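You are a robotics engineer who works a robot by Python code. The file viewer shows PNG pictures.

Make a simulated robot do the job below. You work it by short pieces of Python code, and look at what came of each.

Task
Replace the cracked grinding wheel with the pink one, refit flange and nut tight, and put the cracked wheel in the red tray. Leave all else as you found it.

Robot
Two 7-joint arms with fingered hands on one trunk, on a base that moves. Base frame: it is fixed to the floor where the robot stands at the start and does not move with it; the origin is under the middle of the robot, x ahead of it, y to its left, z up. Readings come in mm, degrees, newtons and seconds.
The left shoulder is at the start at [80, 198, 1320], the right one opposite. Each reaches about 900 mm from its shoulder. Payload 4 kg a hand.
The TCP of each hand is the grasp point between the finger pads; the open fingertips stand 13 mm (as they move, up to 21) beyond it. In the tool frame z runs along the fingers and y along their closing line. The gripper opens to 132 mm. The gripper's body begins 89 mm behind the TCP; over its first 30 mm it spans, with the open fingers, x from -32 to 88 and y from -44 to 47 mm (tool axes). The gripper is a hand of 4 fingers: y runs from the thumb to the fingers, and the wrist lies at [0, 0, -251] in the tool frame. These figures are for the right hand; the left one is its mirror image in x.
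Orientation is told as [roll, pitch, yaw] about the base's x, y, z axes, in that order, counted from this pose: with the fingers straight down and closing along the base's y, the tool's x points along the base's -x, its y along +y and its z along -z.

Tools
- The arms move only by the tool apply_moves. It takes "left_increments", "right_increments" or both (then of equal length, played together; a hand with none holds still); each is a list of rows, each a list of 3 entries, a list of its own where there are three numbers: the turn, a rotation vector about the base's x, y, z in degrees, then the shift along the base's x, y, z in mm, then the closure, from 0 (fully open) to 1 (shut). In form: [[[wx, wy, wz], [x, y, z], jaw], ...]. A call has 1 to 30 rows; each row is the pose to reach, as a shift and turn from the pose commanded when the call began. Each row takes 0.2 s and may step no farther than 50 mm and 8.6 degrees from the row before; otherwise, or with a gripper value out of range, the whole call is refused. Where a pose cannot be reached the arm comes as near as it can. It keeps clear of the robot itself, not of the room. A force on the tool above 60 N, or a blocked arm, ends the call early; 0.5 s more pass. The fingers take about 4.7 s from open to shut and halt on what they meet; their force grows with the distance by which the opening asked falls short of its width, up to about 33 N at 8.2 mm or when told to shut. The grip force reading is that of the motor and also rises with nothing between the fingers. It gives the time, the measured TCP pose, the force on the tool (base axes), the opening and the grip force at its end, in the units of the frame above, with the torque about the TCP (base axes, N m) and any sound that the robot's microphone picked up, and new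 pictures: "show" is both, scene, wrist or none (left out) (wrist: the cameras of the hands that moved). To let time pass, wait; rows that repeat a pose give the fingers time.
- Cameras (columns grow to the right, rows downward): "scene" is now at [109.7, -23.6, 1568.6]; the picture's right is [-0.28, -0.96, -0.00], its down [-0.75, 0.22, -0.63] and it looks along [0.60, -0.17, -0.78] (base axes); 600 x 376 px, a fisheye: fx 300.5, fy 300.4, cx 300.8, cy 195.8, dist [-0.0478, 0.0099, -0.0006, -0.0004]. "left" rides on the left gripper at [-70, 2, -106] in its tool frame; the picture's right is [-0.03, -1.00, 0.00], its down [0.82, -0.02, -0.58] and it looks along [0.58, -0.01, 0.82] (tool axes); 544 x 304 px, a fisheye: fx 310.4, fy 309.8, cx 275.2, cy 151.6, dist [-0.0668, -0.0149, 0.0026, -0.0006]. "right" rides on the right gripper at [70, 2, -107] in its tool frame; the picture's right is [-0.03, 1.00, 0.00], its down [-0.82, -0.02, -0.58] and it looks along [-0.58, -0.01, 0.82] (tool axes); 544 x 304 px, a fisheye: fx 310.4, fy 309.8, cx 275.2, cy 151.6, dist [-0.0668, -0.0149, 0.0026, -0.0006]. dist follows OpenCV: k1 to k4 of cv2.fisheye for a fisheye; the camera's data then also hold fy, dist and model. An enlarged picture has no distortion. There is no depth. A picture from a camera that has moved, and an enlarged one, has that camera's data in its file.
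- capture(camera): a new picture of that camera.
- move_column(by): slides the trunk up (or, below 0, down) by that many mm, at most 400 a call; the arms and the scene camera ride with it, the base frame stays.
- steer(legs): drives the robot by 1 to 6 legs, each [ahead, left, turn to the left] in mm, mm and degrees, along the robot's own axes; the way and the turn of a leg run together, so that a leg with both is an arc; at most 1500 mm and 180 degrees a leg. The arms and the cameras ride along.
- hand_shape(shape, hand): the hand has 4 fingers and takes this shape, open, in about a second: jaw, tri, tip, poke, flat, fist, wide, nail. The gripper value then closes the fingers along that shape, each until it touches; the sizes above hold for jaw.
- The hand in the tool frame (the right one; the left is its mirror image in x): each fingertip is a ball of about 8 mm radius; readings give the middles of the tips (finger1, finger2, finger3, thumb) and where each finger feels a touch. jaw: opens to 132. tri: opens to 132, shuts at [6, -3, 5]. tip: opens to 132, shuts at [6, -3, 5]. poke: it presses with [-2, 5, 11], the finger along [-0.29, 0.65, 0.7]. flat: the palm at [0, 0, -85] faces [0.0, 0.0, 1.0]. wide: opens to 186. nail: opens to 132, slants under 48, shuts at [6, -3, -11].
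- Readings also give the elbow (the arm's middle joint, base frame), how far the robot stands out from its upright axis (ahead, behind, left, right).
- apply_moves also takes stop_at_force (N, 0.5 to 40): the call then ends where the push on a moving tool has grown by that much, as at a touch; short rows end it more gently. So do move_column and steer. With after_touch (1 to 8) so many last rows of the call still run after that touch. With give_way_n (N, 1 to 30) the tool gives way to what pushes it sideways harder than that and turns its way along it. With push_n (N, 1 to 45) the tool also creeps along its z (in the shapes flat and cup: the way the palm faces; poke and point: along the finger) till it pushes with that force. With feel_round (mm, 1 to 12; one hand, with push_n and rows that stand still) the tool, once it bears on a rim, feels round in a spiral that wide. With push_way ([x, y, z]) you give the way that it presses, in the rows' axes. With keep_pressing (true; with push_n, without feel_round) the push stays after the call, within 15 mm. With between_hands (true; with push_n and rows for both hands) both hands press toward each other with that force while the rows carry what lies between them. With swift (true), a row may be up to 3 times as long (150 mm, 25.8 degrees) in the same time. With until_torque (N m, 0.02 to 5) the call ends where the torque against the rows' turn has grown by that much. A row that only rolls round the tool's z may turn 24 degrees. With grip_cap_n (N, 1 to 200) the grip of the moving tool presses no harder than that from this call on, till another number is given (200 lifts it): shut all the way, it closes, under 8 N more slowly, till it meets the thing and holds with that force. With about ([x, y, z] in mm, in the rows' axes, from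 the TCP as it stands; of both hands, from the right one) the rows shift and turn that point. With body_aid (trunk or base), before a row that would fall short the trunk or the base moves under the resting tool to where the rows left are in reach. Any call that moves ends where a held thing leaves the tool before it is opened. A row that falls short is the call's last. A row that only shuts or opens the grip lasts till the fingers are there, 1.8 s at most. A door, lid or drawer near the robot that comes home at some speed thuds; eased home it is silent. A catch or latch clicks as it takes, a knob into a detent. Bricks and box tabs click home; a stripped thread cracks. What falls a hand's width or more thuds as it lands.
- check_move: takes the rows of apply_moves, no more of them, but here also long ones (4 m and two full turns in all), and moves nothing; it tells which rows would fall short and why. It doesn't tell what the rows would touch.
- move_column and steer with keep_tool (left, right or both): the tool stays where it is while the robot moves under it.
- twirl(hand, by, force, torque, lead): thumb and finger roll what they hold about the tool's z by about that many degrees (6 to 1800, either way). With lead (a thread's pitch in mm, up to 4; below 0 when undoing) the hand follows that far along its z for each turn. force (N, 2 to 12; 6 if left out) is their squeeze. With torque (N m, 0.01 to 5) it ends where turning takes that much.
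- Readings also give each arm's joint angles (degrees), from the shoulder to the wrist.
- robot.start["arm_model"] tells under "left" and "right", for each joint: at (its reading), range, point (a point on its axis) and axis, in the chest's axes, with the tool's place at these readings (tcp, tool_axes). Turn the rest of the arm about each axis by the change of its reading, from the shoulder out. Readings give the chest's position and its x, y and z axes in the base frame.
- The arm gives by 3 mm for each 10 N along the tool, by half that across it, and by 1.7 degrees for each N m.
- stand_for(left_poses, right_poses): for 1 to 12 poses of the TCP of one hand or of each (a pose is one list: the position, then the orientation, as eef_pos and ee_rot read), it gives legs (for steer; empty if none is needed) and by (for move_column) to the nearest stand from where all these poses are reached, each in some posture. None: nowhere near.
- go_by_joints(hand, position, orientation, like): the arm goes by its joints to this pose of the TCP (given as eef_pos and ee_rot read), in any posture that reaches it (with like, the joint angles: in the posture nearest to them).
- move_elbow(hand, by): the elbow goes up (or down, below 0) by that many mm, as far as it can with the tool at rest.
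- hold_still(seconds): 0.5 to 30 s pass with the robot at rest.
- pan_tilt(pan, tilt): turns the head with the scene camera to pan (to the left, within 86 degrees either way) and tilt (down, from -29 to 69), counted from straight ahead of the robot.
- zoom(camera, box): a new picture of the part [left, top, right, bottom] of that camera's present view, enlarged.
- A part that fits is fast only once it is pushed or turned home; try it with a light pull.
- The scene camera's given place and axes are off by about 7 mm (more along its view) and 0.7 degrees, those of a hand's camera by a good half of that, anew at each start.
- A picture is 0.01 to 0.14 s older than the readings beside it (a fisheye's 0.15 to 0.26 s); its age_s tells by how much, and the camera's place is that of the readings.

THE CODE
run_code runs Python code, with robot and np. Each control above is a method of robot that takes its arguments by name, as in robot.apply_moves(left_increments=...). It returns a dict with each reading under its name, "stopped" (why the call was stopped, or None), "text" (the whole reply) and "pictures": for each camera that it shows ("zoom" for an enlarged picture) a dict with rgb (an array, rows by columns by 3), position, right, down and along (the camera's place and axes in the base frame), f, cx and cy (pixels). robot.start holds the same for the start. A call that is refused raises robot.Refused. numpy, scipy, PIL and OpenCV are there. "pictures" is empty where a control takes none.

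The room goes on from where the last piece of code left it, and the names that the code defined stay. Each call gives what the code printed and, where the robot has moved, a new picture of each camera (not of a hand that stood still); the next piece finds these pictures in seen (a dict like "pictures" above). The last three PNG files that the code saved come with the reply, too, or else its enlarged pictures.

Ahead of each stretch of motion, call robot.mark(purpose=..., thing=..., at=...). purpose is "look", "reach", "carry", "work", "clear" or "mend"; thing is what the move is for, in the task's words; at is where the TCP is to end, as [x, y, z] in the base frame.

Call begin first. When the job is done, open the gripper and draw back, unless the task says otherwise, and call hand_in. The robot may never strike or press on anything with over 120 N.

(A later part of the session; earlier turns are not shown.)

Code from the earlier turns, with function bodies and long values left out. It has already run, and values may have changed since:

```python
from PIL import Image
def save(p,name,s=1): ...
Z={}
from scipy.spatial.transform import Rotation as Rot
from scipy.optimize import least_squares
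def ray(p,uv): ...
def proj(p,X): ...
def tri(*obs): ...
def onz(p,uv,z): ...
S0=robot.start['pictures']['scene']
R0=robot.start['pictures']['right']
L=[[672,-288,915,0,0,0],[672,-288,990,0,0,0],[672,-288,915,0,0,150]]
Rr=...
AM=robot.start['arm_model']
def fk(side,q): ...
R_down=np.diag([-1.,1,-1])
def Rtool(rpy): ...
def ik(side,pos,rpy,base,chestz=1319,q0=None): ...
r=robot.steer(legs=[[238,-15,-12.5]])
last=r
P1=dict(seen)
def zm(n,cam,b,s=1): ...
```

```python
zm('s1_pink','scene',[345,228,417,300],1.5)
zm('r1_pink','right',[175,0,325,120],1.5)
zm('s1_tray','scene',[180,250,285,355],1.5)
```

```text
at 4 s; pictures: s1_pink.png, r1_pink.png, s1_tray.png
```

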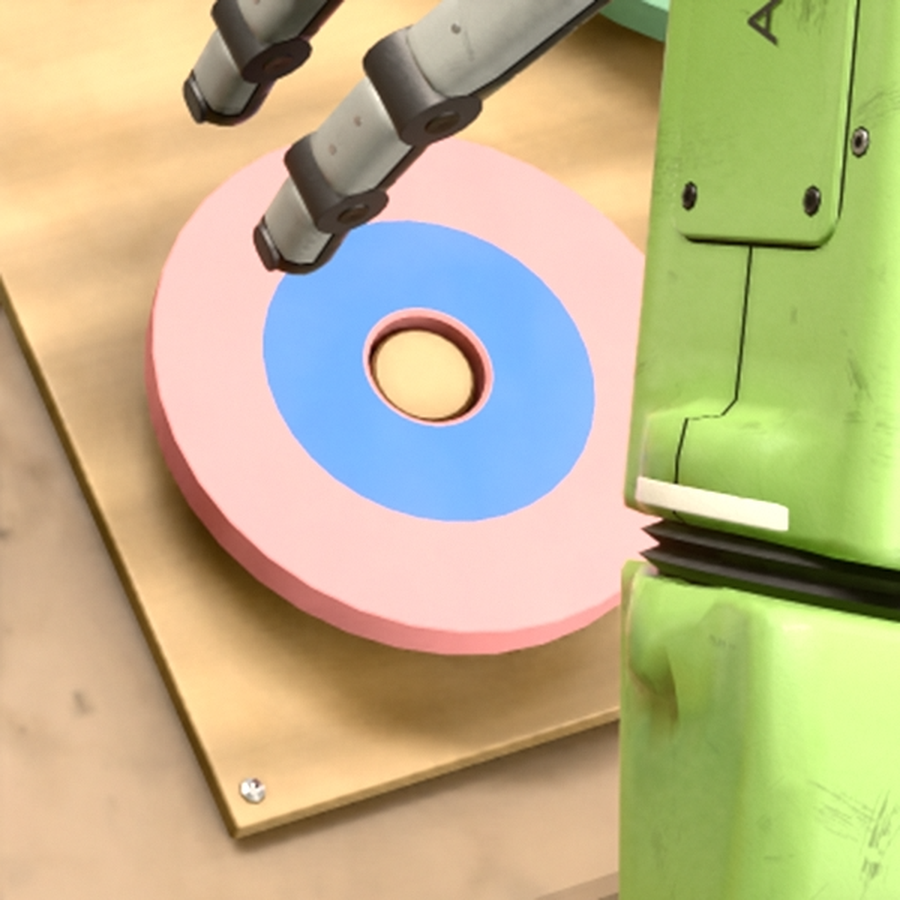

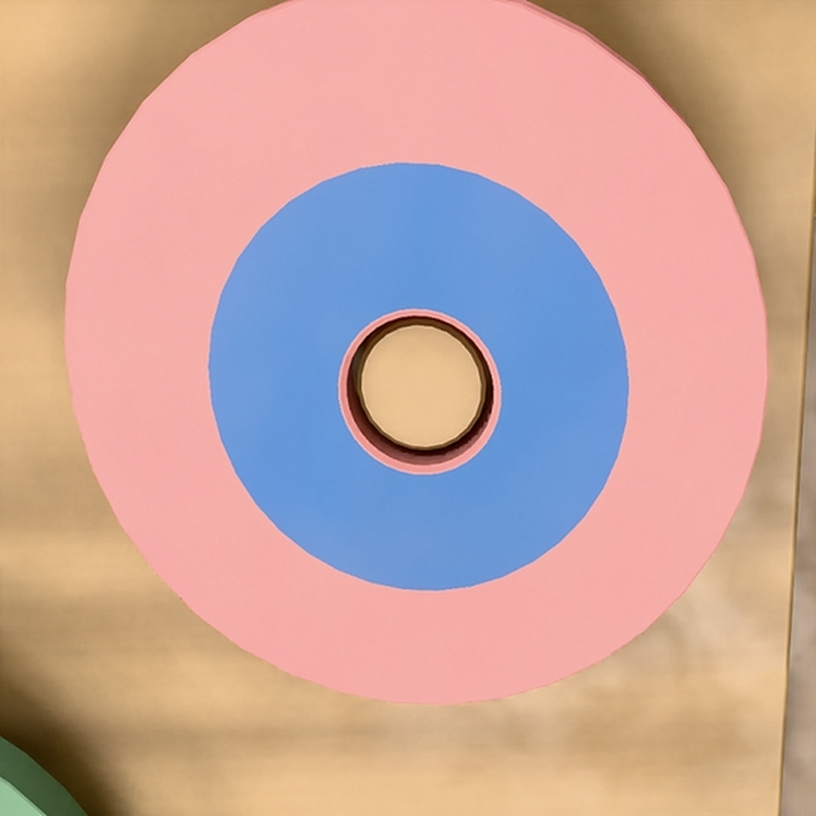

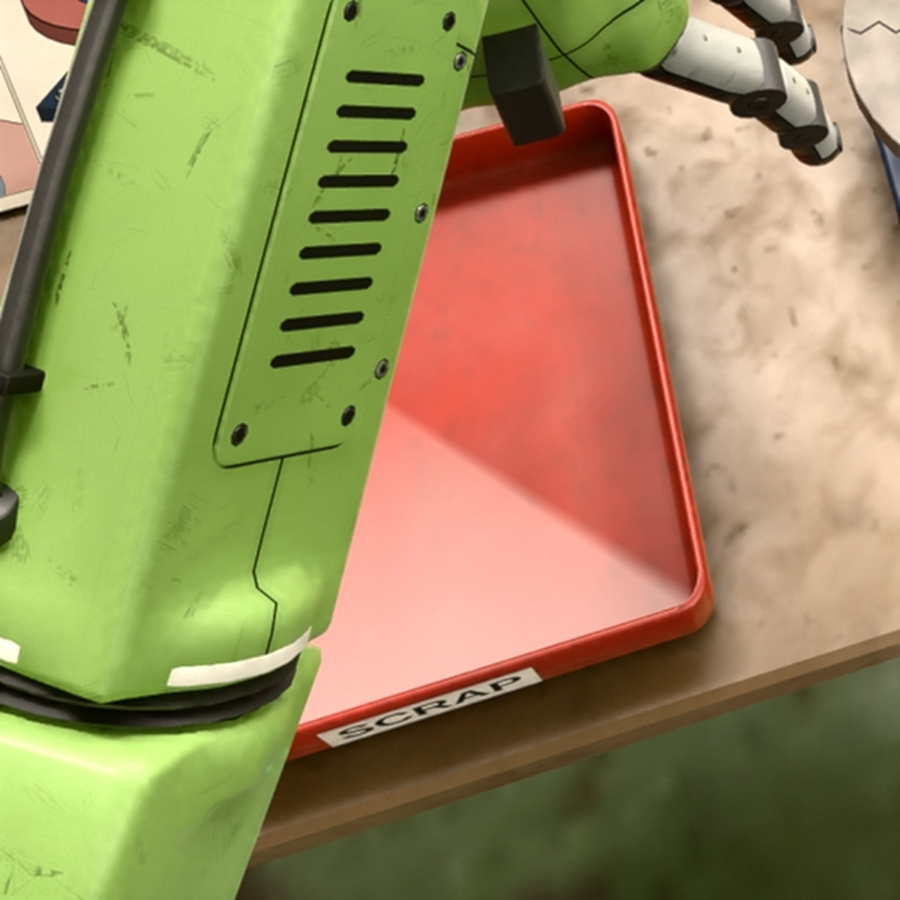

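```python
Z['S0']=S0;Z['R0']=R0;Z['S1']=P1['scene'];Z['R1']=P1['right'];Z['L1']=P1['left']
view={'mount':('s',0),'board':('s',0),'tray':('s',0),'S0':('s',0),'r_mount':('r',0),'r_pink':('r',0),'R0':('r',0),'s1_mount':('s',1),'s1_pink':('s',1),'s1_tray':('s',1),'S1':('s',1),'r1_mount':('r',1),'r1_pink':('r',1),'R1':('r',1),'l1_mount':('l',1),'L1':('l',1)}
scale={n:1.5 for n in ['s1_mount','s1_pink','s1_tray','r1_mount','r1_pink','l1_mount']}
F={
'cL0':dict(mount=(188,233),r_mount=(368,434),s1_mount=(266,371),l1_mount=(270,195)),
'cL1':dict(mount=(168,236),s1_mount=(236,384),l1_mount=(236,202)),
'cL2':dict(mount=(152,224),s1_mount=(206,367),l1_mount=(224,166)),
'cL3':dict(mount=(134,230),s1_mount=(174,386),l1_mount=(186,182),r_mount=(416,443)),
'cR0':dict(r_mount=(130,427),s1_mount=(574,263),r1_mount=(209,584)),
'cR1':dict(s1_mount=(587,238),l1_mount=(638,138),r1_mount=(187,601),r_mount=(111,433)),
'cR2':dict(s1_mount=(622,236),l1_mount=(665,151),r1_mount=(158,595),r_mount=(88,428)),
'cR3':dict(s1_mount=(633,204),l1_mount=(708,110),r1_mount=(135,618),r_mount=(68,439)),
'cF0':dict(mount=(346,321),r_mount=(246,338),s1_mount=(548,496),l1_mount=(387,424)),
'cF1':dict(s1_mount=(579,514),l1_mount=(393,448),r_mount=(234,325)),
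'cF2':dict(s1_mount=(580,548),l1_mount=(371,478),r_mount=(250,311)),
'cF3':dict(s1_mount=(616,563),l1_mount=(385,498),r_mount=(232,294)),
'cFt':dict(s1_mount=(624,597),r1_mount=(358,286),r_mount=(241,279),mount=(381,375),l1_mount=(369,525)),
'cFb':dict(s1_mount=(623,622),r1_mount=(326,267),r_mount=(235,239),mount=(378,402)),
'bL':dict(s1_mount=(310,722),l1_mount=(78,413),mount=(178,461),r_mount=(378,163)),
'bR':dict(s1_mount=(677,617),r1_mount=(134,281),mount=(413,449),r_mount=(130,134)),
'screw':dict(s1_pink=(253,789),l1_mount=(411,667),R0=(230.5,131)),
'pegP':dict(s1_pink=(423,375),r1_pink=(421,386),r_pink=(297,270)),
}
def corr(p,e):
    q=dict(p);M=np.stack([p['right'],p['down'],p['along']],1)
    q['position']=np.array(p['position'])+M@e[:3]
    M2=M@Rot.from_rotvec(np.radians(e[3:])).as_matrix()
    q['right'],q['down'],q['along']=M2.T;return q
def bundle(extra=None):
    global CE,VE,PT
    names=list(F);vs=sorted(set(view.values()))
    x0=np.r_[np.zeros(18+6*len(vs)),np.concatenate([tri(*[(Z[k],np.array(v)/scale.get(k,1)) for k,v in F[n].items()])[0] for n in names])]
    def un(x):
        return dict(zip('srl',x[:18].reshape(3,6))),dict(zip(vs,x[18:18+6*len(vs)].reshape(-1,6))),dict(zip(names,x[18+6*len(vs):].reshape(-1,3)))
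    def f(x):
        ce,ve,pt=un(x);res=[]
        for c in 'srl': res+=list(ce[c]/(np.array([4,4,6,.45,.45,.45])*(1 if c=='s' else .55)))
        for v in vs: res+=list(ve[v]/np.array([.6,.6,.6,.1,.1,.1]))
        C={k:corr(Z[k],ce[view[k][0]]+ve[view[k]]) for k in view}
        for n in names:
            for k,uv in F[n].items(): res+=list((proj(C[k],pt[n])[0]-np.array(uv)/scale.get(k,1))/1.2)
        zs=np.array([pt[n][2] for n in names if n[0]=='c' and n[-1] in '0123']);res+=list((zs-zs.mean())/.2)
        if extra: res+=list(extra(C,pt))
        return np.array(res)
    s=least_squares(f,x0,loss='soft_l1');CE,VE,PT=un(s.x);print('cost',s.cost,len(s.fun))
def cam(k): return corr(Z[k],CE[view[k][0]]+VE.get(view[k],0))
bundle()
print(CE);print(VE)
for n in PT: print(n,PT[n])
for i in '0123': print(np.mean([PT['c'+k+i] for k in 'LRF'],0))
```

```text
cost 25.33019589325077 190
{'s': array([  3.83,   2.49, -11.5 ,  -0.23,   0.37,  -0.28]), 'r': array([-2.99,  2.67,  0.97,  0.05,  0.04,  0.6 ]), 'l': array([-1.46, -0.5 ,  1.64, -0.02,  0.25, -0.11])}
{('l', 1): array([-0.09, -0.04,  0.05, -0.  ,  0.03, -0.02]), ('r', 0): array([0.06, 0.21, 0.34, 0.  , 0.03, 0.06]), ('r', 1): array([-0.21, -0.08, -0.29,  0.01, -0.02, -0.01]), ('s', 0): array([-0.07, -0.07, -0.  ,  0.04, -0.01,  0.  ]), ('s', 1): array([ 0.13,  0.12, -0.05, -0.06,  0.02, -0.01])}
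cL0 [ 676.35 -254.57  899.55]
cL1 [ 676.68 -246.39  899.56]
cL2 [ 684.66 -242.1   899.55]
cL3 [ 683.33 -233.08  899.56]
cR0 [ 666.36 -337.45  899.59]
cR1 [ 670.92 -344.16  899.56]
cR2 [ 666.9  -352.3   899.54]
cR3 [ 673.45 -359.41  899.57]
cF0 [ 614.24 -299.51  899.6 ]
cF1 [ 606.84 -303.58  899.57]
cF2 [ 599.23 -299.12  899.62]
cF3 [ 591.78 -305.1   899.47]
cFt [ 584.14 -302.63  899.  ]
cFb [ 583.58 -303.03  884.09]
bL [ 619.92 -236.03  822.07]
bR [ 598.31 -332.95  823.36]
screw [ 481.57 -398.16  814.37]
pegP [ 543.86 -493.65  851.15]
[ 652.32 -297.18  899.58]
[ 651.48 -298.05  899.56]
[ 650.26 -297.84  899.57]
[ 649.52 -299.19  899.53]
at 4 s; pictures: none, as the robot has not moved
```

```python
from PIL import ImageDraw
def fitcirc(obs,x0,fixz=None,fixc=None,fixr=None):
    def un(x):
        x=np.array(x,float)
        if fixc is not None:x[:2]=fixc
        if fixz is not None:x[2]=fixz
        if fixr is not None:x[3]=fixr
        return x
    def f(x):
        x=un(x);res=[]
        for k,pts in obs.items():
            c=cam(k)
            for uv in pts: res.append(np.linalg.norm(onz(c,np.array(uv)/scale.get(k,1),x[2])[:2]-x[:2])-x[3])
        return res
    s=least_squares(f,x0);return un(s.x),round(float(np.std(s.fun)),2)
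def overlay(k,circs,name,s=1.5):
    c=cam(k);im=Image.fromarray(c['rgb']);im=im.resize((int(im.width*s),int(im.height*s)),Image.LANCZOS);d=ImageDraw.Draw(im)
    t=np.linspace(0,2*np.pi,90)
    for x,y,z,r in circs:
        for u,v in proj(c,np.stack([x+r*np.cos(t),y+r*np.sin(t),z+0*t],1))*s: d.ellipse([u-.7,v-.7,u+.7,v+.7],fill=(255,0,0))
    im.save(name)
nut=fitcirc({'s1_mount':[(355,292),(535,292),(445,212),(445,374)],'l1_mount':[(413,290),(624,178),(566,118),(462,352)],'r_mount':[(201,520),(336,508),(268,481)],'mount':[(247,183),(358,183),(302,144),(302,222)]},[652,-297,930,21]);print('nut',nut)
wh=fitcirc({'s1_mount':[(145,370),(742,370),(443,108),(440,647),(624,597)],'l1_mount':[(123,340),(300,535),(500,463),(741,110),(163,154)],'r_mount':[(241,279),(41,415),(467,385),(428,450)],'r1_mount':[(358,286),(100,550),(646,410),(200,712),(470,266)]},[652,-297,900,70]);print('wheel',wh)
fl=fitcirc({'s1_mount':[(284,350),(604,350),(444,496)],'l1_mount':[(271,300),(360,419),(520,37),(400,82)],'r_mount':[(142,430),(371,417),(255,354)]},[652,-297,906,37]);print('flange disc',fl)
hub=fitcirc({'l1_mount':[(357,290),(420,361),(520,113)],'r_mount':[(188,470),(334,460),(260,425)],'s1_mount':[(445,423)]},[652,-297,918,24],fixc=nut[0][:2]);print('hub top',hub)
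nb=fitcirc({'l1_mount':[(371,285),(400,200),(450,148)],'r_mount':[(196,475),(260,433),(325,460)],'s1_mount':[(445,413)]},[652,-297,918,21],fixc=nut[0][:2],fixr=nut[0][3]);print('nut bottom',nb)
pk=fitcirc({'r1_pink':[(66,320),(767,360),(435,704),(183,597),(143,100),(660,605)],'s1_pink':[(153,340),(470,632),(250,542),(200,200),(560,178)],'r_pink':[(497,290),(340,406),(400,157),(260,113)],'l1_mount':[(580,610),(670,693),(680,410)]},[545,-494,855,70]);print('pink',pk)
bl=fitcirc({'r1_pink':[(209,365),(628,385),(415,163),(425,590)],'s1_pink':[(263,350),(594,390),(455,521),(405,220)],'r_pink':[(416,290),(315,360),(280,187)],'l1_mount':[(673,575),(730,624)]},[545,-494,855,40]);print('blotter',bl)
c=nut[0]
circs=[nut[0],wh[0],fl[0],hub[0],pk[0],bl[0]]
overlay('l1_mount',circs,'o1.png');overlay('r_mount',circs,'o2.png');overlay('s1_mount',circs,'o3.png')
```

```text
nut (array([ 658.26, -294.42,  934.76,   21.65]), 0.47)
wheel (array([ 657.92, -294.73,  898.87,   74.35]), 0.42)
flange disc (array([ 657.35, -294.89,  903.98,   39.37]), 1.05)
hub top (array([ 658.26, -294.42,  918.1 ,   24.69]), 0.67)
nut bottom (array([ 658.26, -294.42,  918.92,   21.65]), 0.86)
pink (array([ 544.93, -494.39,  853.55,   74.44]), 1.0)
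blotter (array([ 544.28, -493.92,  855.77,   44.36]), 0.24)
at 4 s; pictures: o1.png, o2.png, o3.png
```

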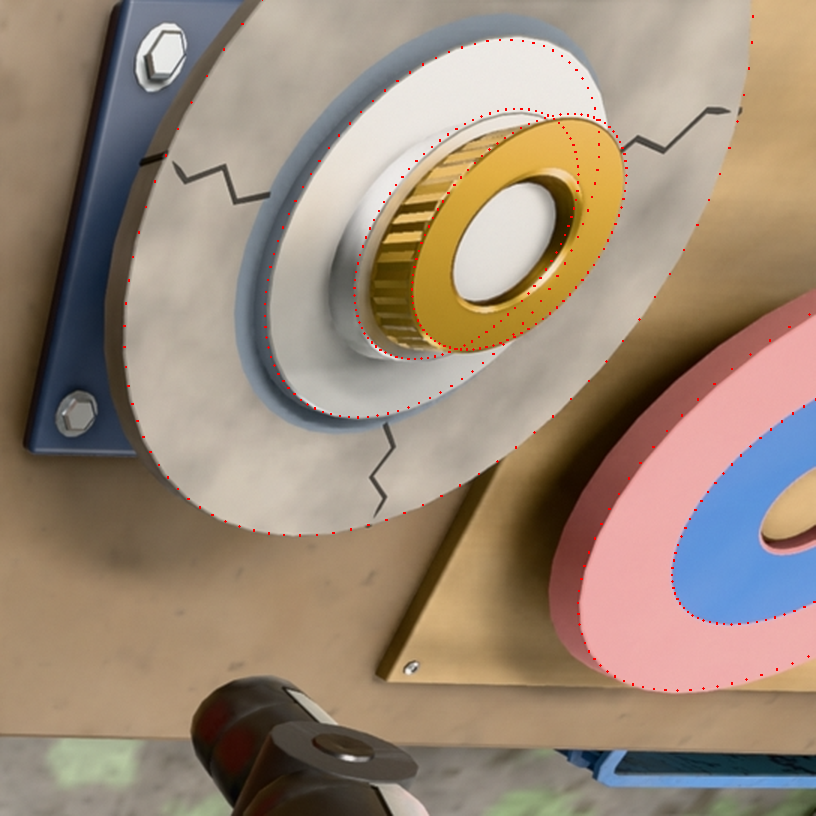

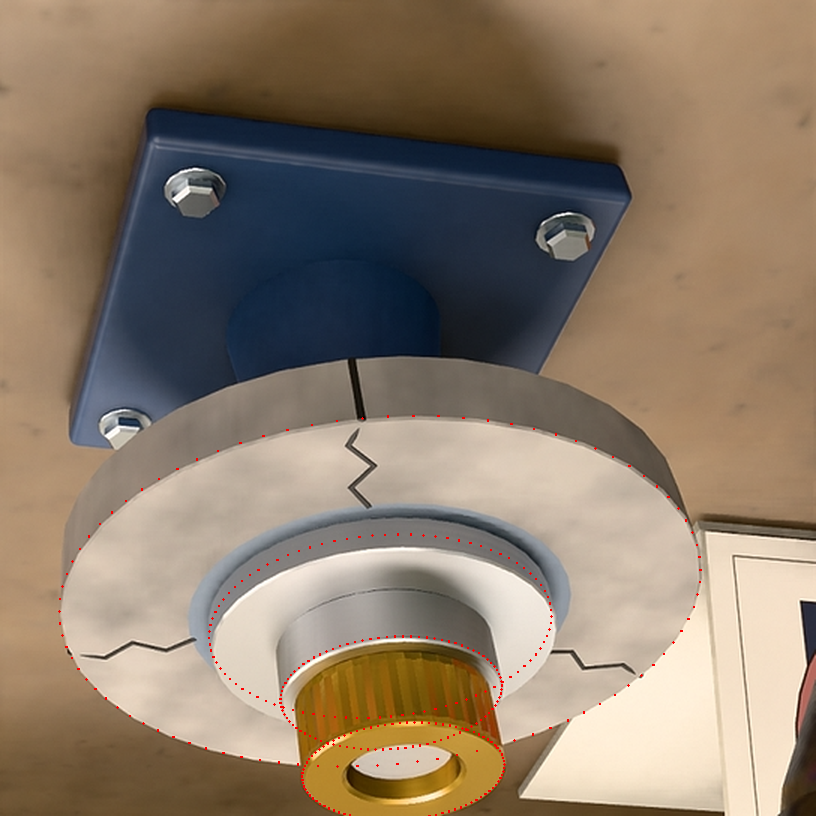

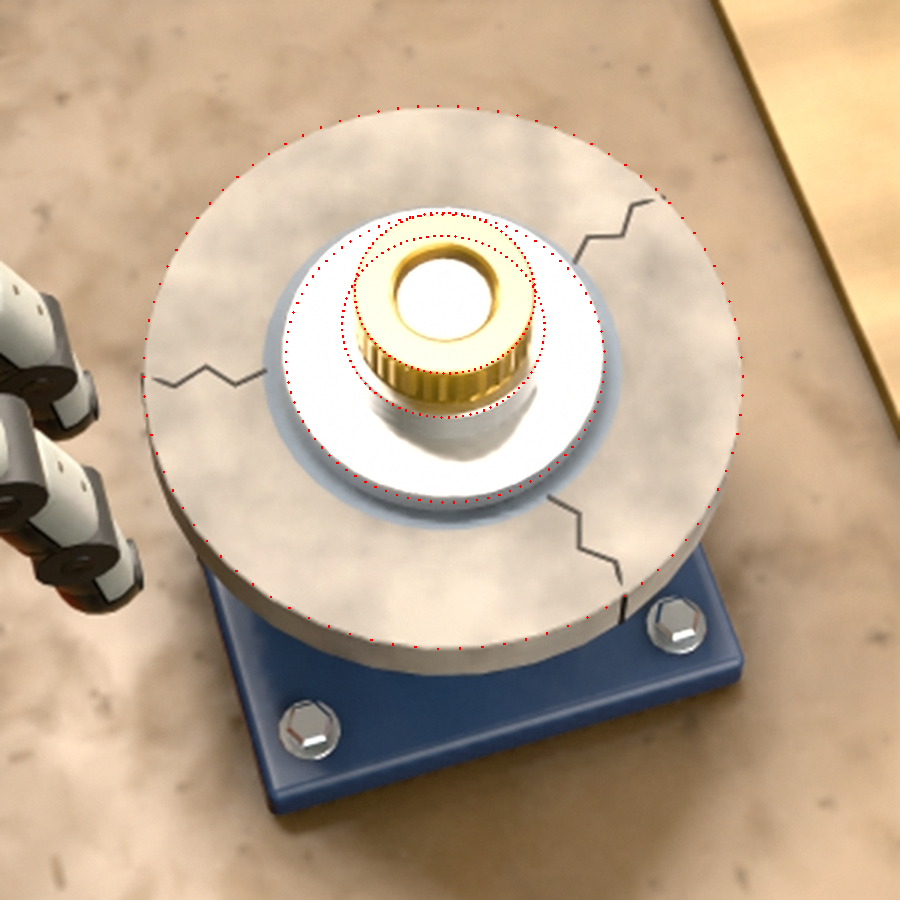

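```python
AX=np.array([658.2,-294.5]);BASE=(231.7,-41.1,-12.5)
cmd={s:dict(p=np.array(last[s+'_eef_pos'],float),rpy=np.array(last[s+'_ee_rot'],float),jaw=0.) for s in ('left','right')}
def Rm(rpy): return Rot.from_euler('xyz',rpy,degrees=True)
def smooth(pts,n,blend=40):
    pts=[np.array(p,float) for p in pts];dense=[pts[0]]
    for i in range(1,len(pts)-1):
        a,b,c=pts[i-1:i+2];la,lc=np.linalg.norm(b-a),np.linalg.norm(c-b)
        p0=b+(a-b)/la*min(blend,la/2);p1=b+(c-b)/lc*min(blend,lc/2)
        dense+=[(1-t)**2*p0+2*t*(1-t)*b+t*t*p1 for t in np.linspace(0,1,12)]
    dense=np.array(dense+[pts[-1]]);s=np.r_[0,np.cumsum(np.linalg.norm(np.diff(dense,axis=0),axis=1)+1e-9)]
    t=np.arange(1,n+1)/n;u=.3*t+.7*(3*t**2-2*t**3)
    return np.stack([np.interp(u*s[-1],s,dense[:,k]) for k in range(3)],1),u
def plan(side,way,n,rpy=None,jaw=None,blend=40,rot_span=(0,1),jaw_span=(0,.8)):
    c=cmd[side];P,u=smooth([c['p']]+list(way),n,blend)
    rpy=c['rpy'] if rpy is None else np.array(rpy,float);jaw=c['jaw'] if jaw is None else jaw;rows=[]
    for i,(p,k) in enumerate(zip(P,u)):
        t=(i+1)/n
        a=np.clip((t-rot_span[0])/(rot_span[1]-rot_span[0]),0,1);a=.6*a+.4*(3*a*a-2*a**3)
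        b=np.clip((t-jaw_span[0])/(jaw_span[1]-jaw_span[0]),0,1)
        w=(Rm(c['rpy']+(rpy-c['rpy'])*a)*Rm(c['rpy']).inv()).as_rotvec(degrees=True)
        rows.append([w.tolist(),(p-c['p']).tolist(),float(c['jaw']+(jaw-c['jaw'])*b)])
    return rows,dict(p=np.array(way[-1],float),rpy=rpy,jaw=jaw)
def brief(r,sides):
    print('t',r['time_s'],'stopped',r['stopped'])
    known=set(robot.start.keys())
    for l in r['text'].split('\n'):
        k=l.split(':')[0]
        if (k not in known) or any(k.startswith(s+'_') and 'elbow' not in k and 'shape' not in k for s in sides): print('  ',l)
def run(plans,**kw):
    global last
    r=robot.apply_moves(**{s+'_increments':pl[0] for s,pl in plans.items()},**kw);last=r
    for s,pl in plans.items():
        cmd[s]=pl[1]
        if r['stopped']: sync(s)
    brief(r,plans);return r
def sync(s,rot=True):
    cmd[s]['p']=np.array(last[s+'_eef_pos'],float)
    if rot:
        m=np.array(last[s+'_ee_rot'],float);m[2]+=360*np.round((cmd[s]['rpy'][2]-m[2])/360);cmd[s]['rpy']=m
def tipsW(r,s):
    return np.array(r[s+'_eef_pos'])+np.array(r[s+'_fingertips'])@Rtool(r[s+'_ee_rot']).T
for z in (932,970): print(ik('left',[*AX,z],[0,0,-85],BASE,1396))
pl=plan('left',[[*(AX+[-5,20]),1010],[*AX,968]],14,rpy=[0,0,-85],jaw=.56,jaw_span=(0,.9))
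ck=robot.check_move(left_increments=pl[0]);print(ck['text'])
```

```text
(array([ -41.99,   19.31,   43.16,   32.55,  140.88,  116.86, -159.66]), 0.0)
(array([ -41.99,   18.37,   48.43,   33.11,  136.54,  124.38, -164.  ]), 0.0)
every row is in reach
left fingertips at the last pose, as now bent (base frame): [[731.0, -305.0, 965.0], [728.0, -269.0, 965.0], [580.0, -282.0, 965.0], [583.0, -318.0, 965.0]]
at 4 s; pictures: scene
```

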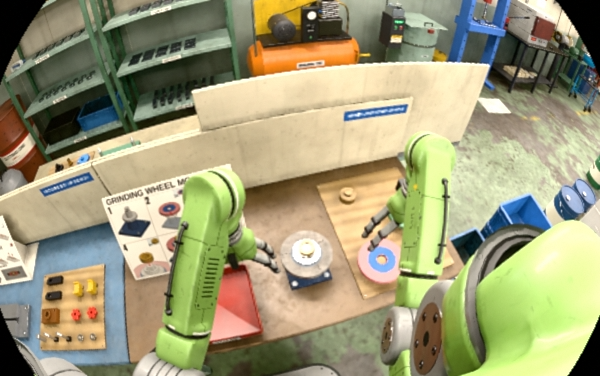

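```python
robot.mark(purpose='reach',thing='nut',at=[658,-294.5,932])
pl=plan('left',[[*(AX+[-5,20]),1010],[*AX,968]],14,rpy=[0,0,-80],jaw=.56,jaw_span=(0,.9))
r=run({'left':pl})
zm('l2_nut','left',[190,60,360,230],1.5);view['l2_nut']=('l',2);scale['l2_nut']=1.5
overlay('l2_nut',[[*AX,935,21.7],[*AX,906.5,39.5],[*AX,899,74.4]],'o1.png')
```

```text
t 8.0 stopped None
   left_eef_pos: [654.0, -293.8, 969.5]
   left_ee_rot: [0.0, 0.0, -79.6]
   left_ft_force: [-0.4, 0.1, -0.8]
   left_moment: [0.03, 0.0, 0.01]
   left_opening: 57.5
   left_grasp_force: 0.1
   left_fingertips: [[-17.7, 35.7, 4.3], [17.7, 36.8, 4.8], [18.2, -36.5, 4.7], [-17.4, -37.8, 4.2]]
   left_joint angles: [-42.4, 16.2, 52.6, 30.3, 137.4, 122.9, -157.4]
   left joints allow a turn about the tool's z of: [20.0, -340.0]
at 8 s; pictures: scene, left, l2_nut.png, o1.png
```

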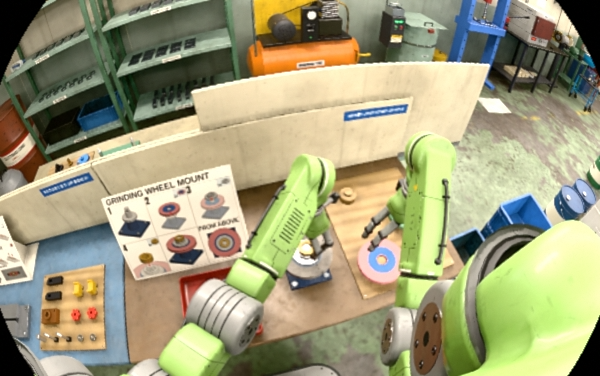

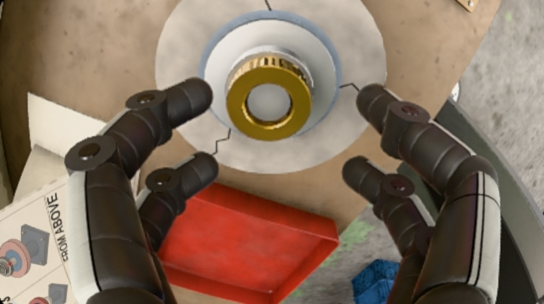

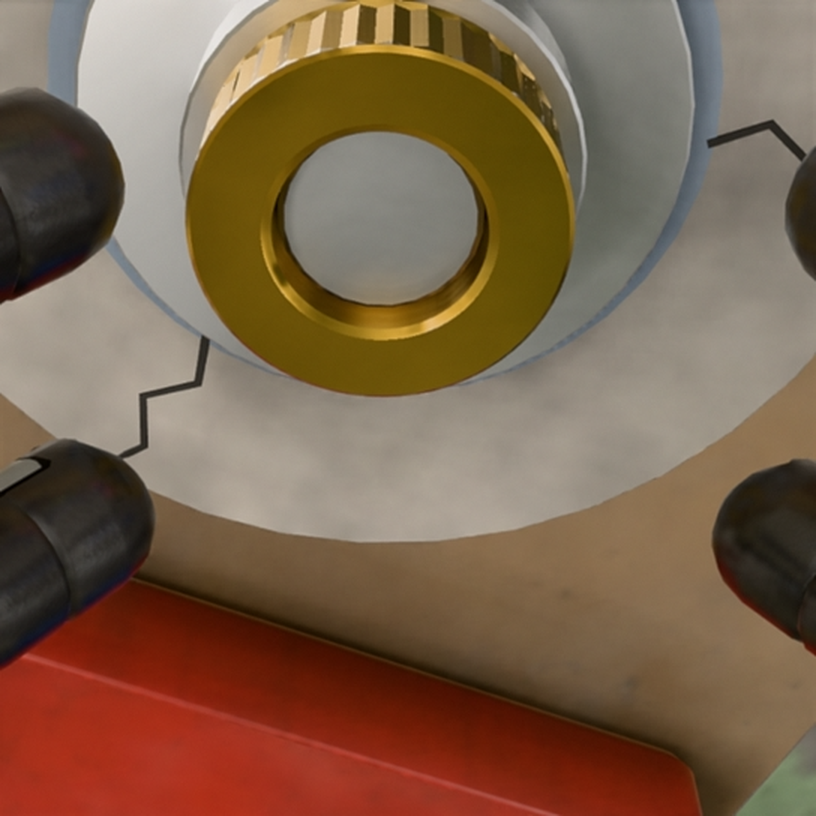

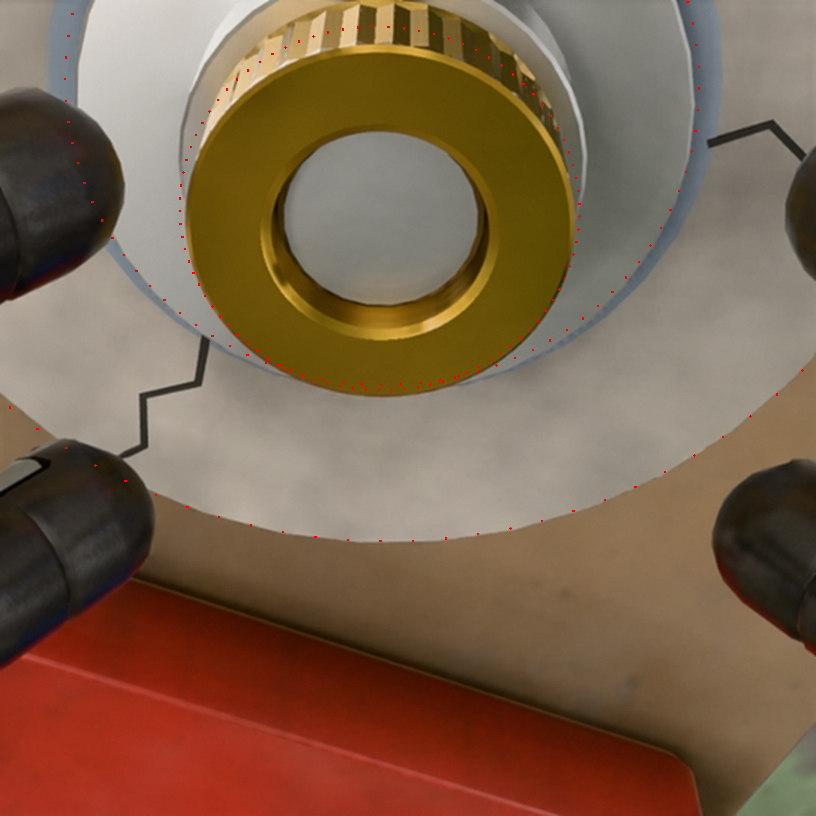

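```python
P2=dict(seen);Z['L2']=P2['left'];view['L2']=('l',2);Z['S2']=P2['scene'];view['S2']=('s',1)
zm('l2_top','left',[190,0,360,120],1.5);view['l2_top']=('l',2);scale['l2_top']=1.5
zm('l2_tray','left',[140,160,350,304],1.5);view['l2_tray']=('l',2);scale['l2_tray']=1.5
zm('s2_tray','scene',[165,245,280,360],1.5);view['s2_tray']=('s',1);scale['s2_tray']=1.5
print(P2['scene']['position'],P1['scene']['position'],last['right_eef_pos'],last['chest position'],P2['left']['position'],Z['l2_top']['position'])
```

```text
[ 334.1  -88.5 1645.7] [ 335.9  -88.  1645.5] [528.1, -461.5, 1063.2] [232.5, -42.4, 1396.1] [ 668.6 -362.7 1073.9] [ 668.6 -362.7 1073.9]
at 8 s; pictures: l2_top.png, l2_tray.png, s2_tray.png
```

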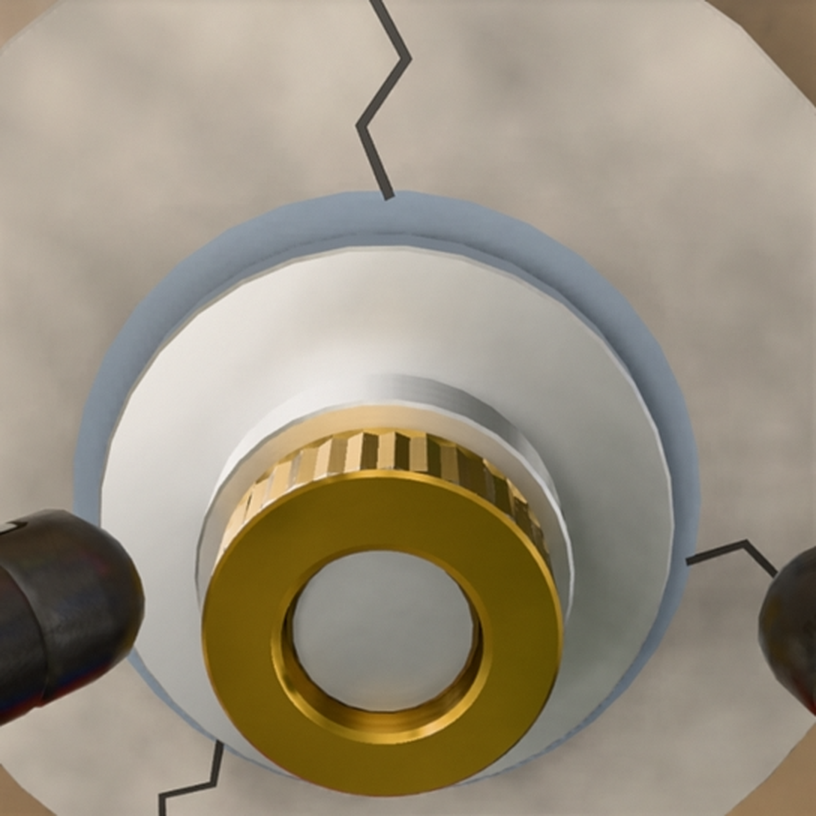

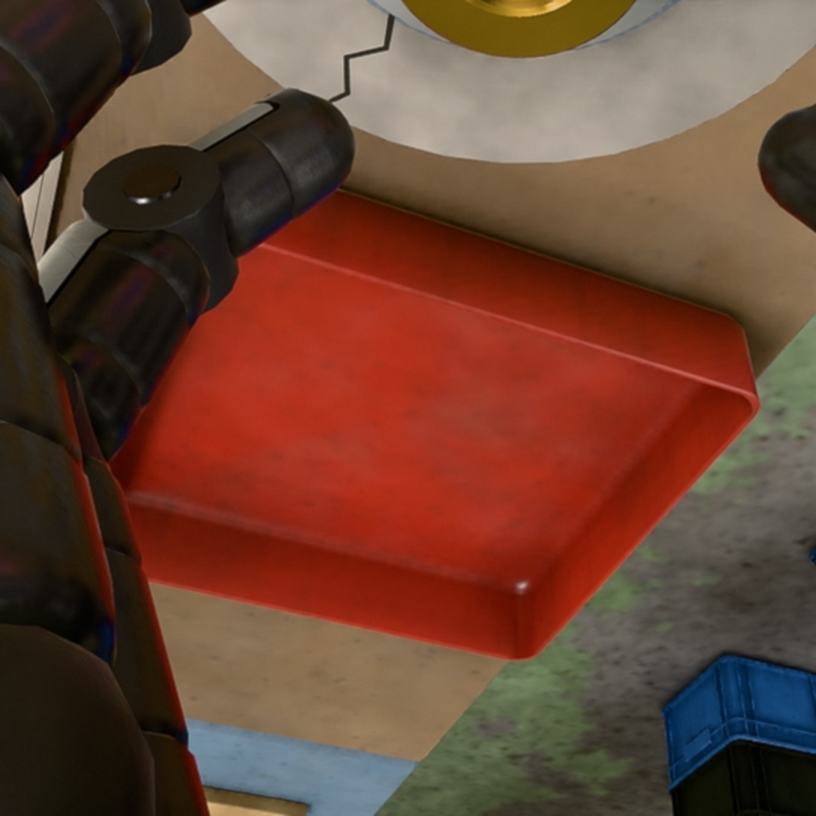

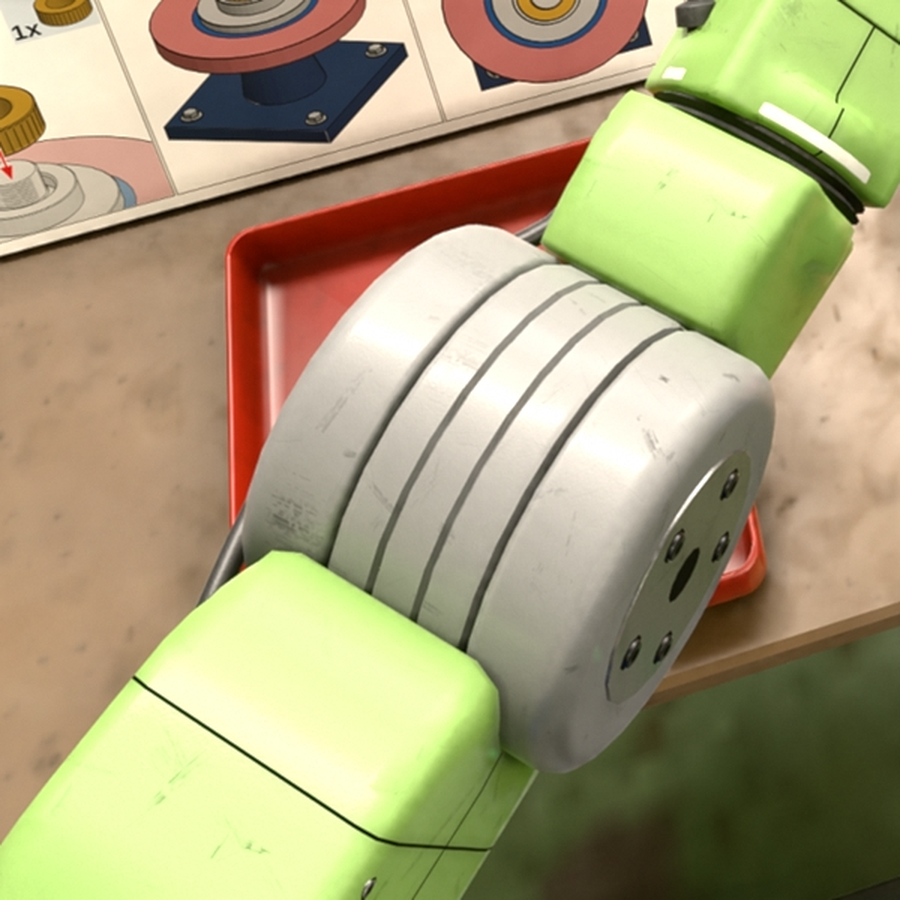

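```python
for n,uv in dict(cF0=(708,144),cF1=(772,123),cL1=(200,383),cL2=(143,397),cL3=(145,446)).items():F[n]['l2_nut']=uv
for n,uv in dict(cR0=(390,198),cR1=(361,125),cR2=(407,58)).items():F[n]['l2_top']=uv
bundle();print(CE);print(VE)
nutobs={'s1_mount':[(355,292),(535,292),(445,212),(445,374)],'l1_mount':[(413,290),(624,178),(566,118),(462,352)],'r_mount':[(201,520),(336,508),(268,481)],'mount':[(247,183),(358,183),(302,144),(302,222)],'l2_nut':[(186,220),(576,230),(380,44),(385,397)],'l2_top':[(202,635),(564,645),(385,470),(385,797)]}
nut=fitcirc(nutobs,[652,-297,930,21]);print('nut',nut)
wh=fitcirc({'s1_mount':[(145,370),(742,370),(443,108),(440,647),(624,597)],'l1_mount':[(123,340),(300,535),(500,463),(741,110),(163,154)],'r_mount':[(241,279),(41,415),(467,385),(428,450)],'r1_mount':[(358,286),(100,550),(646,410),(200,712),(470,266)],'l2_nut':[(390,542),(700,458),(200,508)],'l2_top':[(740,22),(20,35)]},[652,-297,900,70]);print('wheel',wh)
fl=fitcirc({'s1_mount':[(284,350),(604,350),(444,496)],'l1_mount':[(271,300),(360,419),(520,37),(400,82)],'r_mount':[(142,430),(368,417),(255,364)],'l2_top':[(101,500),(674,520),(390,246)]},[652,-297,906,37]);print('flange disc',fl)
bl=fitcirc({'r1_pink':[(209,365),(628,385),(415,163),(425,590)],'s1_pink':[(263,350),(594,390),(455,521),(405,220)],'r_pink':[(416,290),(315,360),(280,187)],'l1_mount':[(673,575),(730,624)]},[545,-494,855,40]);print('blotter',bl)
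print('tray near R top',tri((cam('l2_tray'),np.array((759,405))/1.5),(cam('s1_tray'),np.array((703,603))/1.5),(cam('tray'),(463,478))))
print('tray near R bot',tri((cam('l2_tray'),np.array((742,323))/1.5),(cam('s1_tray'),np.array((707,626))/1.5),(cam('tray'),(464,520))))
print('tray near L top',tri((cam('l2_tray'),np.array((528,658))/1.5),(cam('L1'),(108,98))))
for n,k,uv in [('nR','s1_tray',(708,610)),('fR','s1_tray',(612,97)),('fL','s2_tray',(226,236)),('nL','l2_tray',(530,662))]: print(n,onz(cam(k),np.array(uv)/1.5,845))
print(PT['screw'],PT['cFb'],PT['cFt'])
```

```text
cost 29.15531811568799 212
{'s': array([  2.93,   1.89, -12.04,  -0.26,   0.26,  -0.23]), 'r': array([-1.83,  2.82,  2.87,  0.04,  0.09,  0.63]), 'l': array([-2.98, -1.5 , -0.7 , -0.07,  0.01, -0.31])}
{('l', 1): array([-0.2 , -0.24,  0.42,  0.  ,  0.01, -0.06]), ('l', 2): array([ 0.06,  0.13, -0.46, -0.01, -0.01,  0.02]), ('r', 0): array([0.08, 0.13, 0.4 , 0.01, 0.04, 0.05]), ('r', 1): array([-0.2 ,  0.  , -0.29, -0.01, -0.02, -0.01]), ('s', 0): array([-0.07, -0.06,  0.01,  0.03, -0.01, -0.  ]), ('s', 1): array([ 0.13,  0.1 , -0.06, -0.05,  0.02, -0.01])}
nut (array([ 660.32, -292.91,  933.01,   21.8 ]), 0.41)
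wheel (array([ 660.04, -293.01,  896.9 ,   74.57]), 0.46)
flange disc (array([ 659.97, -293.15,  904.34,   39.42]), 0.3)
blotter (array([ 546.38, -492.93,  853.1 ,   44.53]), 0.21)
tray near R top (array([528.06, -82.34, 841.44]), [1.7, 0.6, 1.2])
tray near R bot (array([528.94, -81.14, 802.94]), [0.2, 0.9, 0.9])
tray near L top (array([573.97, 138.41, 833.33]), [4.2, 4.2])
nR [523.46 -83.15 845.  ]
fR [ 735.74 -130.05  845.  ]
fL [779.7   82.09 845.  ]
nL [572.67 119.45 845.  ]
[ 483.36 -396.72  811.63] [ 585.69 -301.44  881.88] [ 586.19 -301.07  896.9 ]
at 8 s; pictures: none, as the robot has not moved
```

```python
AX=np.array([660.2,-293.0]);sync('left',rot=False);sync('right',rot=False)
pl=plan('left',[[*AX,950],[*AX,930.5]],6,jaw=.66,blend=10)
rows=pl[0]+[[pl[0][-1][0],pl[0][-1][1],1.0]];pl[1]['jaw']=1.0
r=run({'left':(rows,pl[1])},grip_cap_n=10)
print(tipsW(r,'left'),tipsW(r,'left').mean(0))
```

```text
t 11.7 stopped None
   left_eef_pos: [662.2, -293.6, 929.6]
   left_ee_rot: [-0.4, -0.1, -80.1]
   left_ft_force: [-1.3, 0.1, -1.1]
   left_moment: [0.04, -0.04, 0.11]
   left_opening: 24.5
   left_grasp_force: 9.8
   left_fingertips: [[-18.2, 20.1, 4.7], [17.7, 21.5, 4.8], [18.0, -20.7, 4.8], [-18.9, -17.2, 5.5]]
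   left_touch: [[-14.7, 13.5, 5.7], [15.1, 17.1, 6.6], [15.2, -15.8, 5.0], [-13.7, -14.9, 4.7]]
   left_joint angles: [-41.6, 18.2, 45.6, 30.5, 141.9, 115.6, -154.4]
   left joints allow a turn about the tool's z of: [20.0, -330.0]
[[ 685.1  -308.09  924.79]
 [ 680.3  -272.48  924.62]
 [ 638.68 -279.44  924.91]
 [ 648.47 -315.19  924.25]] [ 663.14 -293.8   924.64]
at 12 s; pictures: scene, left
```

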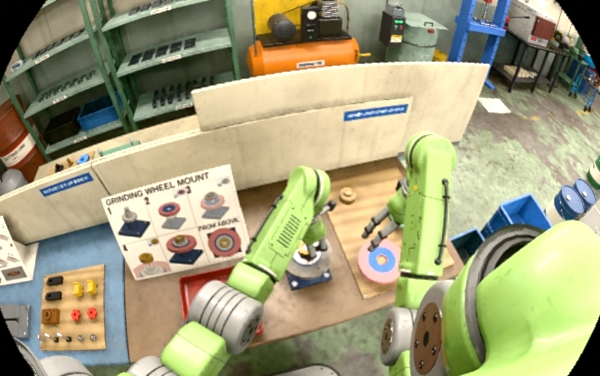

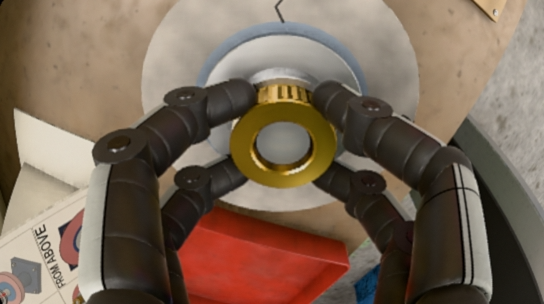

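```python
def turnrows(side,deg,n,dz=0,dxy=(0,0),jaw=None,ease=True):
    c=cmd[side];jaw=c['jaw'] if jaw is None else jaw
    w=np.ones(n)
    if ease and n>=5: w[0]=w[-1]=.45;w[1]=w[-2]=.85
    u=np.cumsum(w)/w.sum();d=np.array([*dxy,dz],float)
    rows=[[[0,0,float(deg*k)],(d*k).tolist(),jaw] for k in u]
    return rows,dict(p=c['p']+d,rpy=c['rpy']+[0,0,deg],jaw=jaw)
zm('l3_a','left',[215,60,355,200])
print(robot.check_move(left_increments=turnrows('left',315,17,2)[0])['text'])
robot.mark(purpose='work',thing='nut',at=[661,-293,931])
pl=turnrows('left',6,3,dxy=(0,.6))
r=run({'left':([[[0,0,0],[0,0,0],1.0]]*2+pl[0],pl[1])},grip_cap_n=200)
zm('l3_b','left',[215,60,355,200])
```

```text
every row is in reach
left fingertips at the last pose, as now bent (base frame): [[667.0, -318.0, 928.0], [689.0, -290.0, 928.0], [656.0, -267.0, 928.0], [636.0, -298.0, 928.0]]
t 13.0 stopped None
   left_eef_pos: [662.5, -293.5, 929.4]
   left_ee_rot: [-0.3, 0.3, -74.6]
   left_ft_force: [-0.5, -1.0, -5.1]
   left_moment: [-0.08, 0.0, -0.39]
   left_opening: 23.2
   left_grasp_force: 32.7
   left_fingertips: [[-18.1, 17.1, 3.8], [18.2, 19.2, 4.6], [17.5, -18.9, 4.2], [-19.6, -14.5, 4.0]]
   left_touch: [[-14.3, 14.0, 4.6], [15.2, 16.4, 4.3], [15.7, -14.7, 3.6], [-16.8, -12.4, 3.6]]
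   left_joint angles: [-41.7, 18.5, 45.0, 30.9, 141.4, 116.1, -149.4]
   left joints allow a turn about the tool's z of: [30.0, -330.0]
at 13 s; pictures: scene, left, l3_a.png, l3_b.png
```

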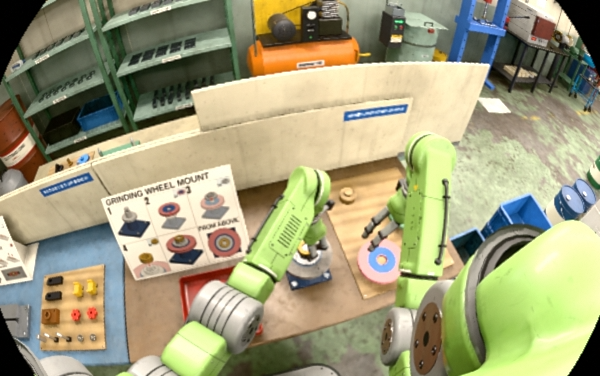

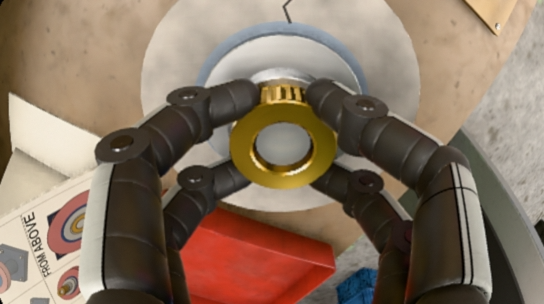

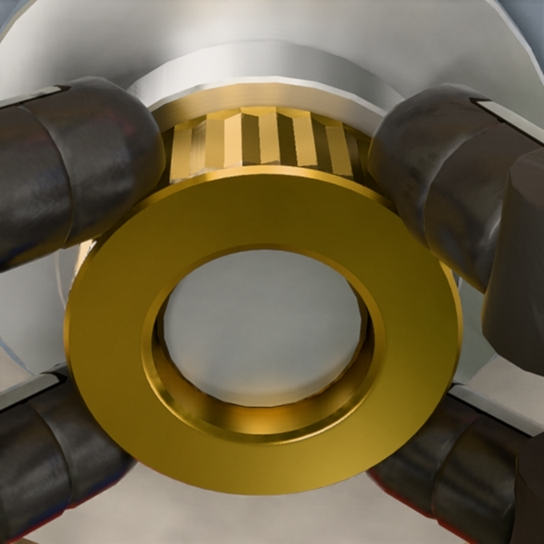

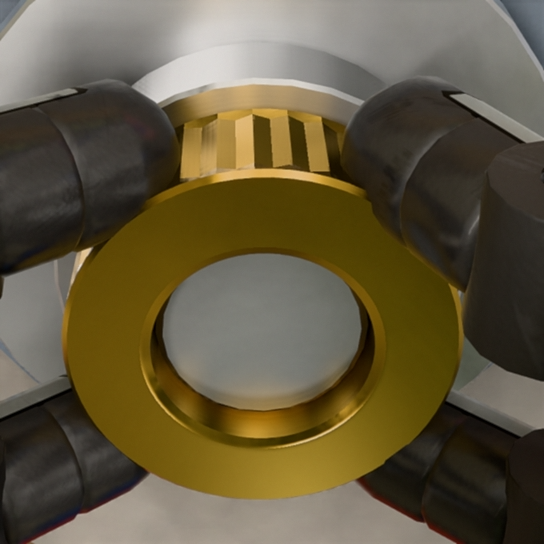

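```python
r=run({'left':turnrows('left',24,4,dz=.3)})
zm('l3_c','left',[215,60,355,200])
```

```text
t 14.2 stopped None
   left_eef_pos: [662.9, -293.1, 929.6]
   left_ee_rot: [-0.1, 0.3, -49.8]
   left_ft_force: [-1.8, -1.3, -5.9]
   left_moment: [-0.02, 0.03, -0.04]
   left_opening: 23.3
   left_grasp_force: 33.2
   left_fingertips: [[-18.1, 17.1, 3.8], [18.2, 19.2, 4.6], [17.5, -18.9, 4.2], [-19.6, -14.5, 4.0]]
   left_touch: [[-15.6, 13.9, 3.7], [15.1, 16.1, 5.2], [15.5, -15.6, 3.8], [-17.2, -12.1, 3.8]]
   left_joint angles: [-41.6, 19.0, 42.2, 34.3, 140.5, 117.7, -125.4]
   left joints allow a turn about the tool's z of: [50.0, -300.0]
at 14 s; pictures: scene, left, l3_c.png
```

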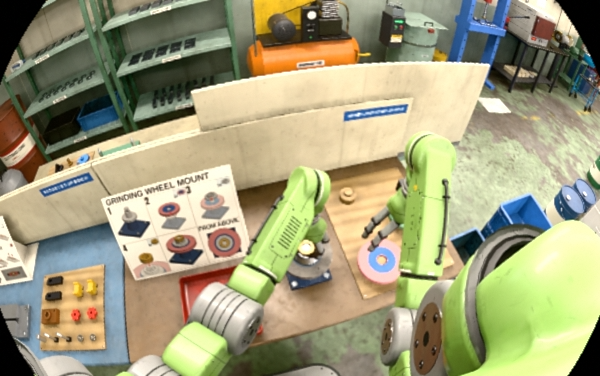

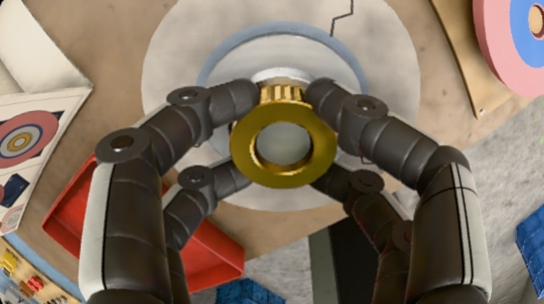

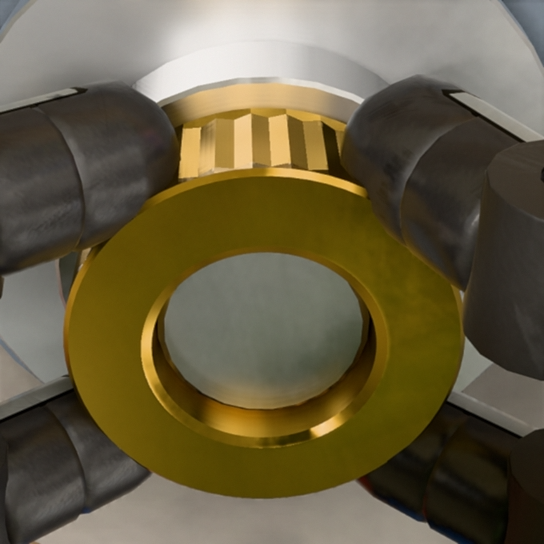

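```python
r=run({'left':turnrows('left',285,15,dz=1.5)})
zm('l3_d','left',[215,60,355,200])
```

```text
t 17.7 stopped None
   left_eef_pos: [660.0, -292.6, 930.9]
   left_ee_rot: [-0.3, 0.1, -124.8]
   left_ft_force: [-1.3, -1.6, -6.9]
   left_moment: [0.01, 0.06, -0.05]
   left_opening: 23.1
   left_grasp_force: 33.3
   left_fingertips: [[-18.1, 17.1, 3.8], [18.2, 19.2, 4.6], [17.5, -18.9, 4.2], [-19.6, -14.5, 4.0]]
   left_touch: [[-15.6, 13.4, 4.6], [14.9, 16.1, 5.0], [15.3, -15.5, 3.0], [-16.2, -12.4, 4.6]]
   left_joint angles: [-41.8, 29.6, 11.5, 62.3, 132.9, 130.0, 152.3]
   left joints allow a turn about the tool's z of: [330.0, -20.0]
at 18 s; pictures: scene, left, l3_d.png
```

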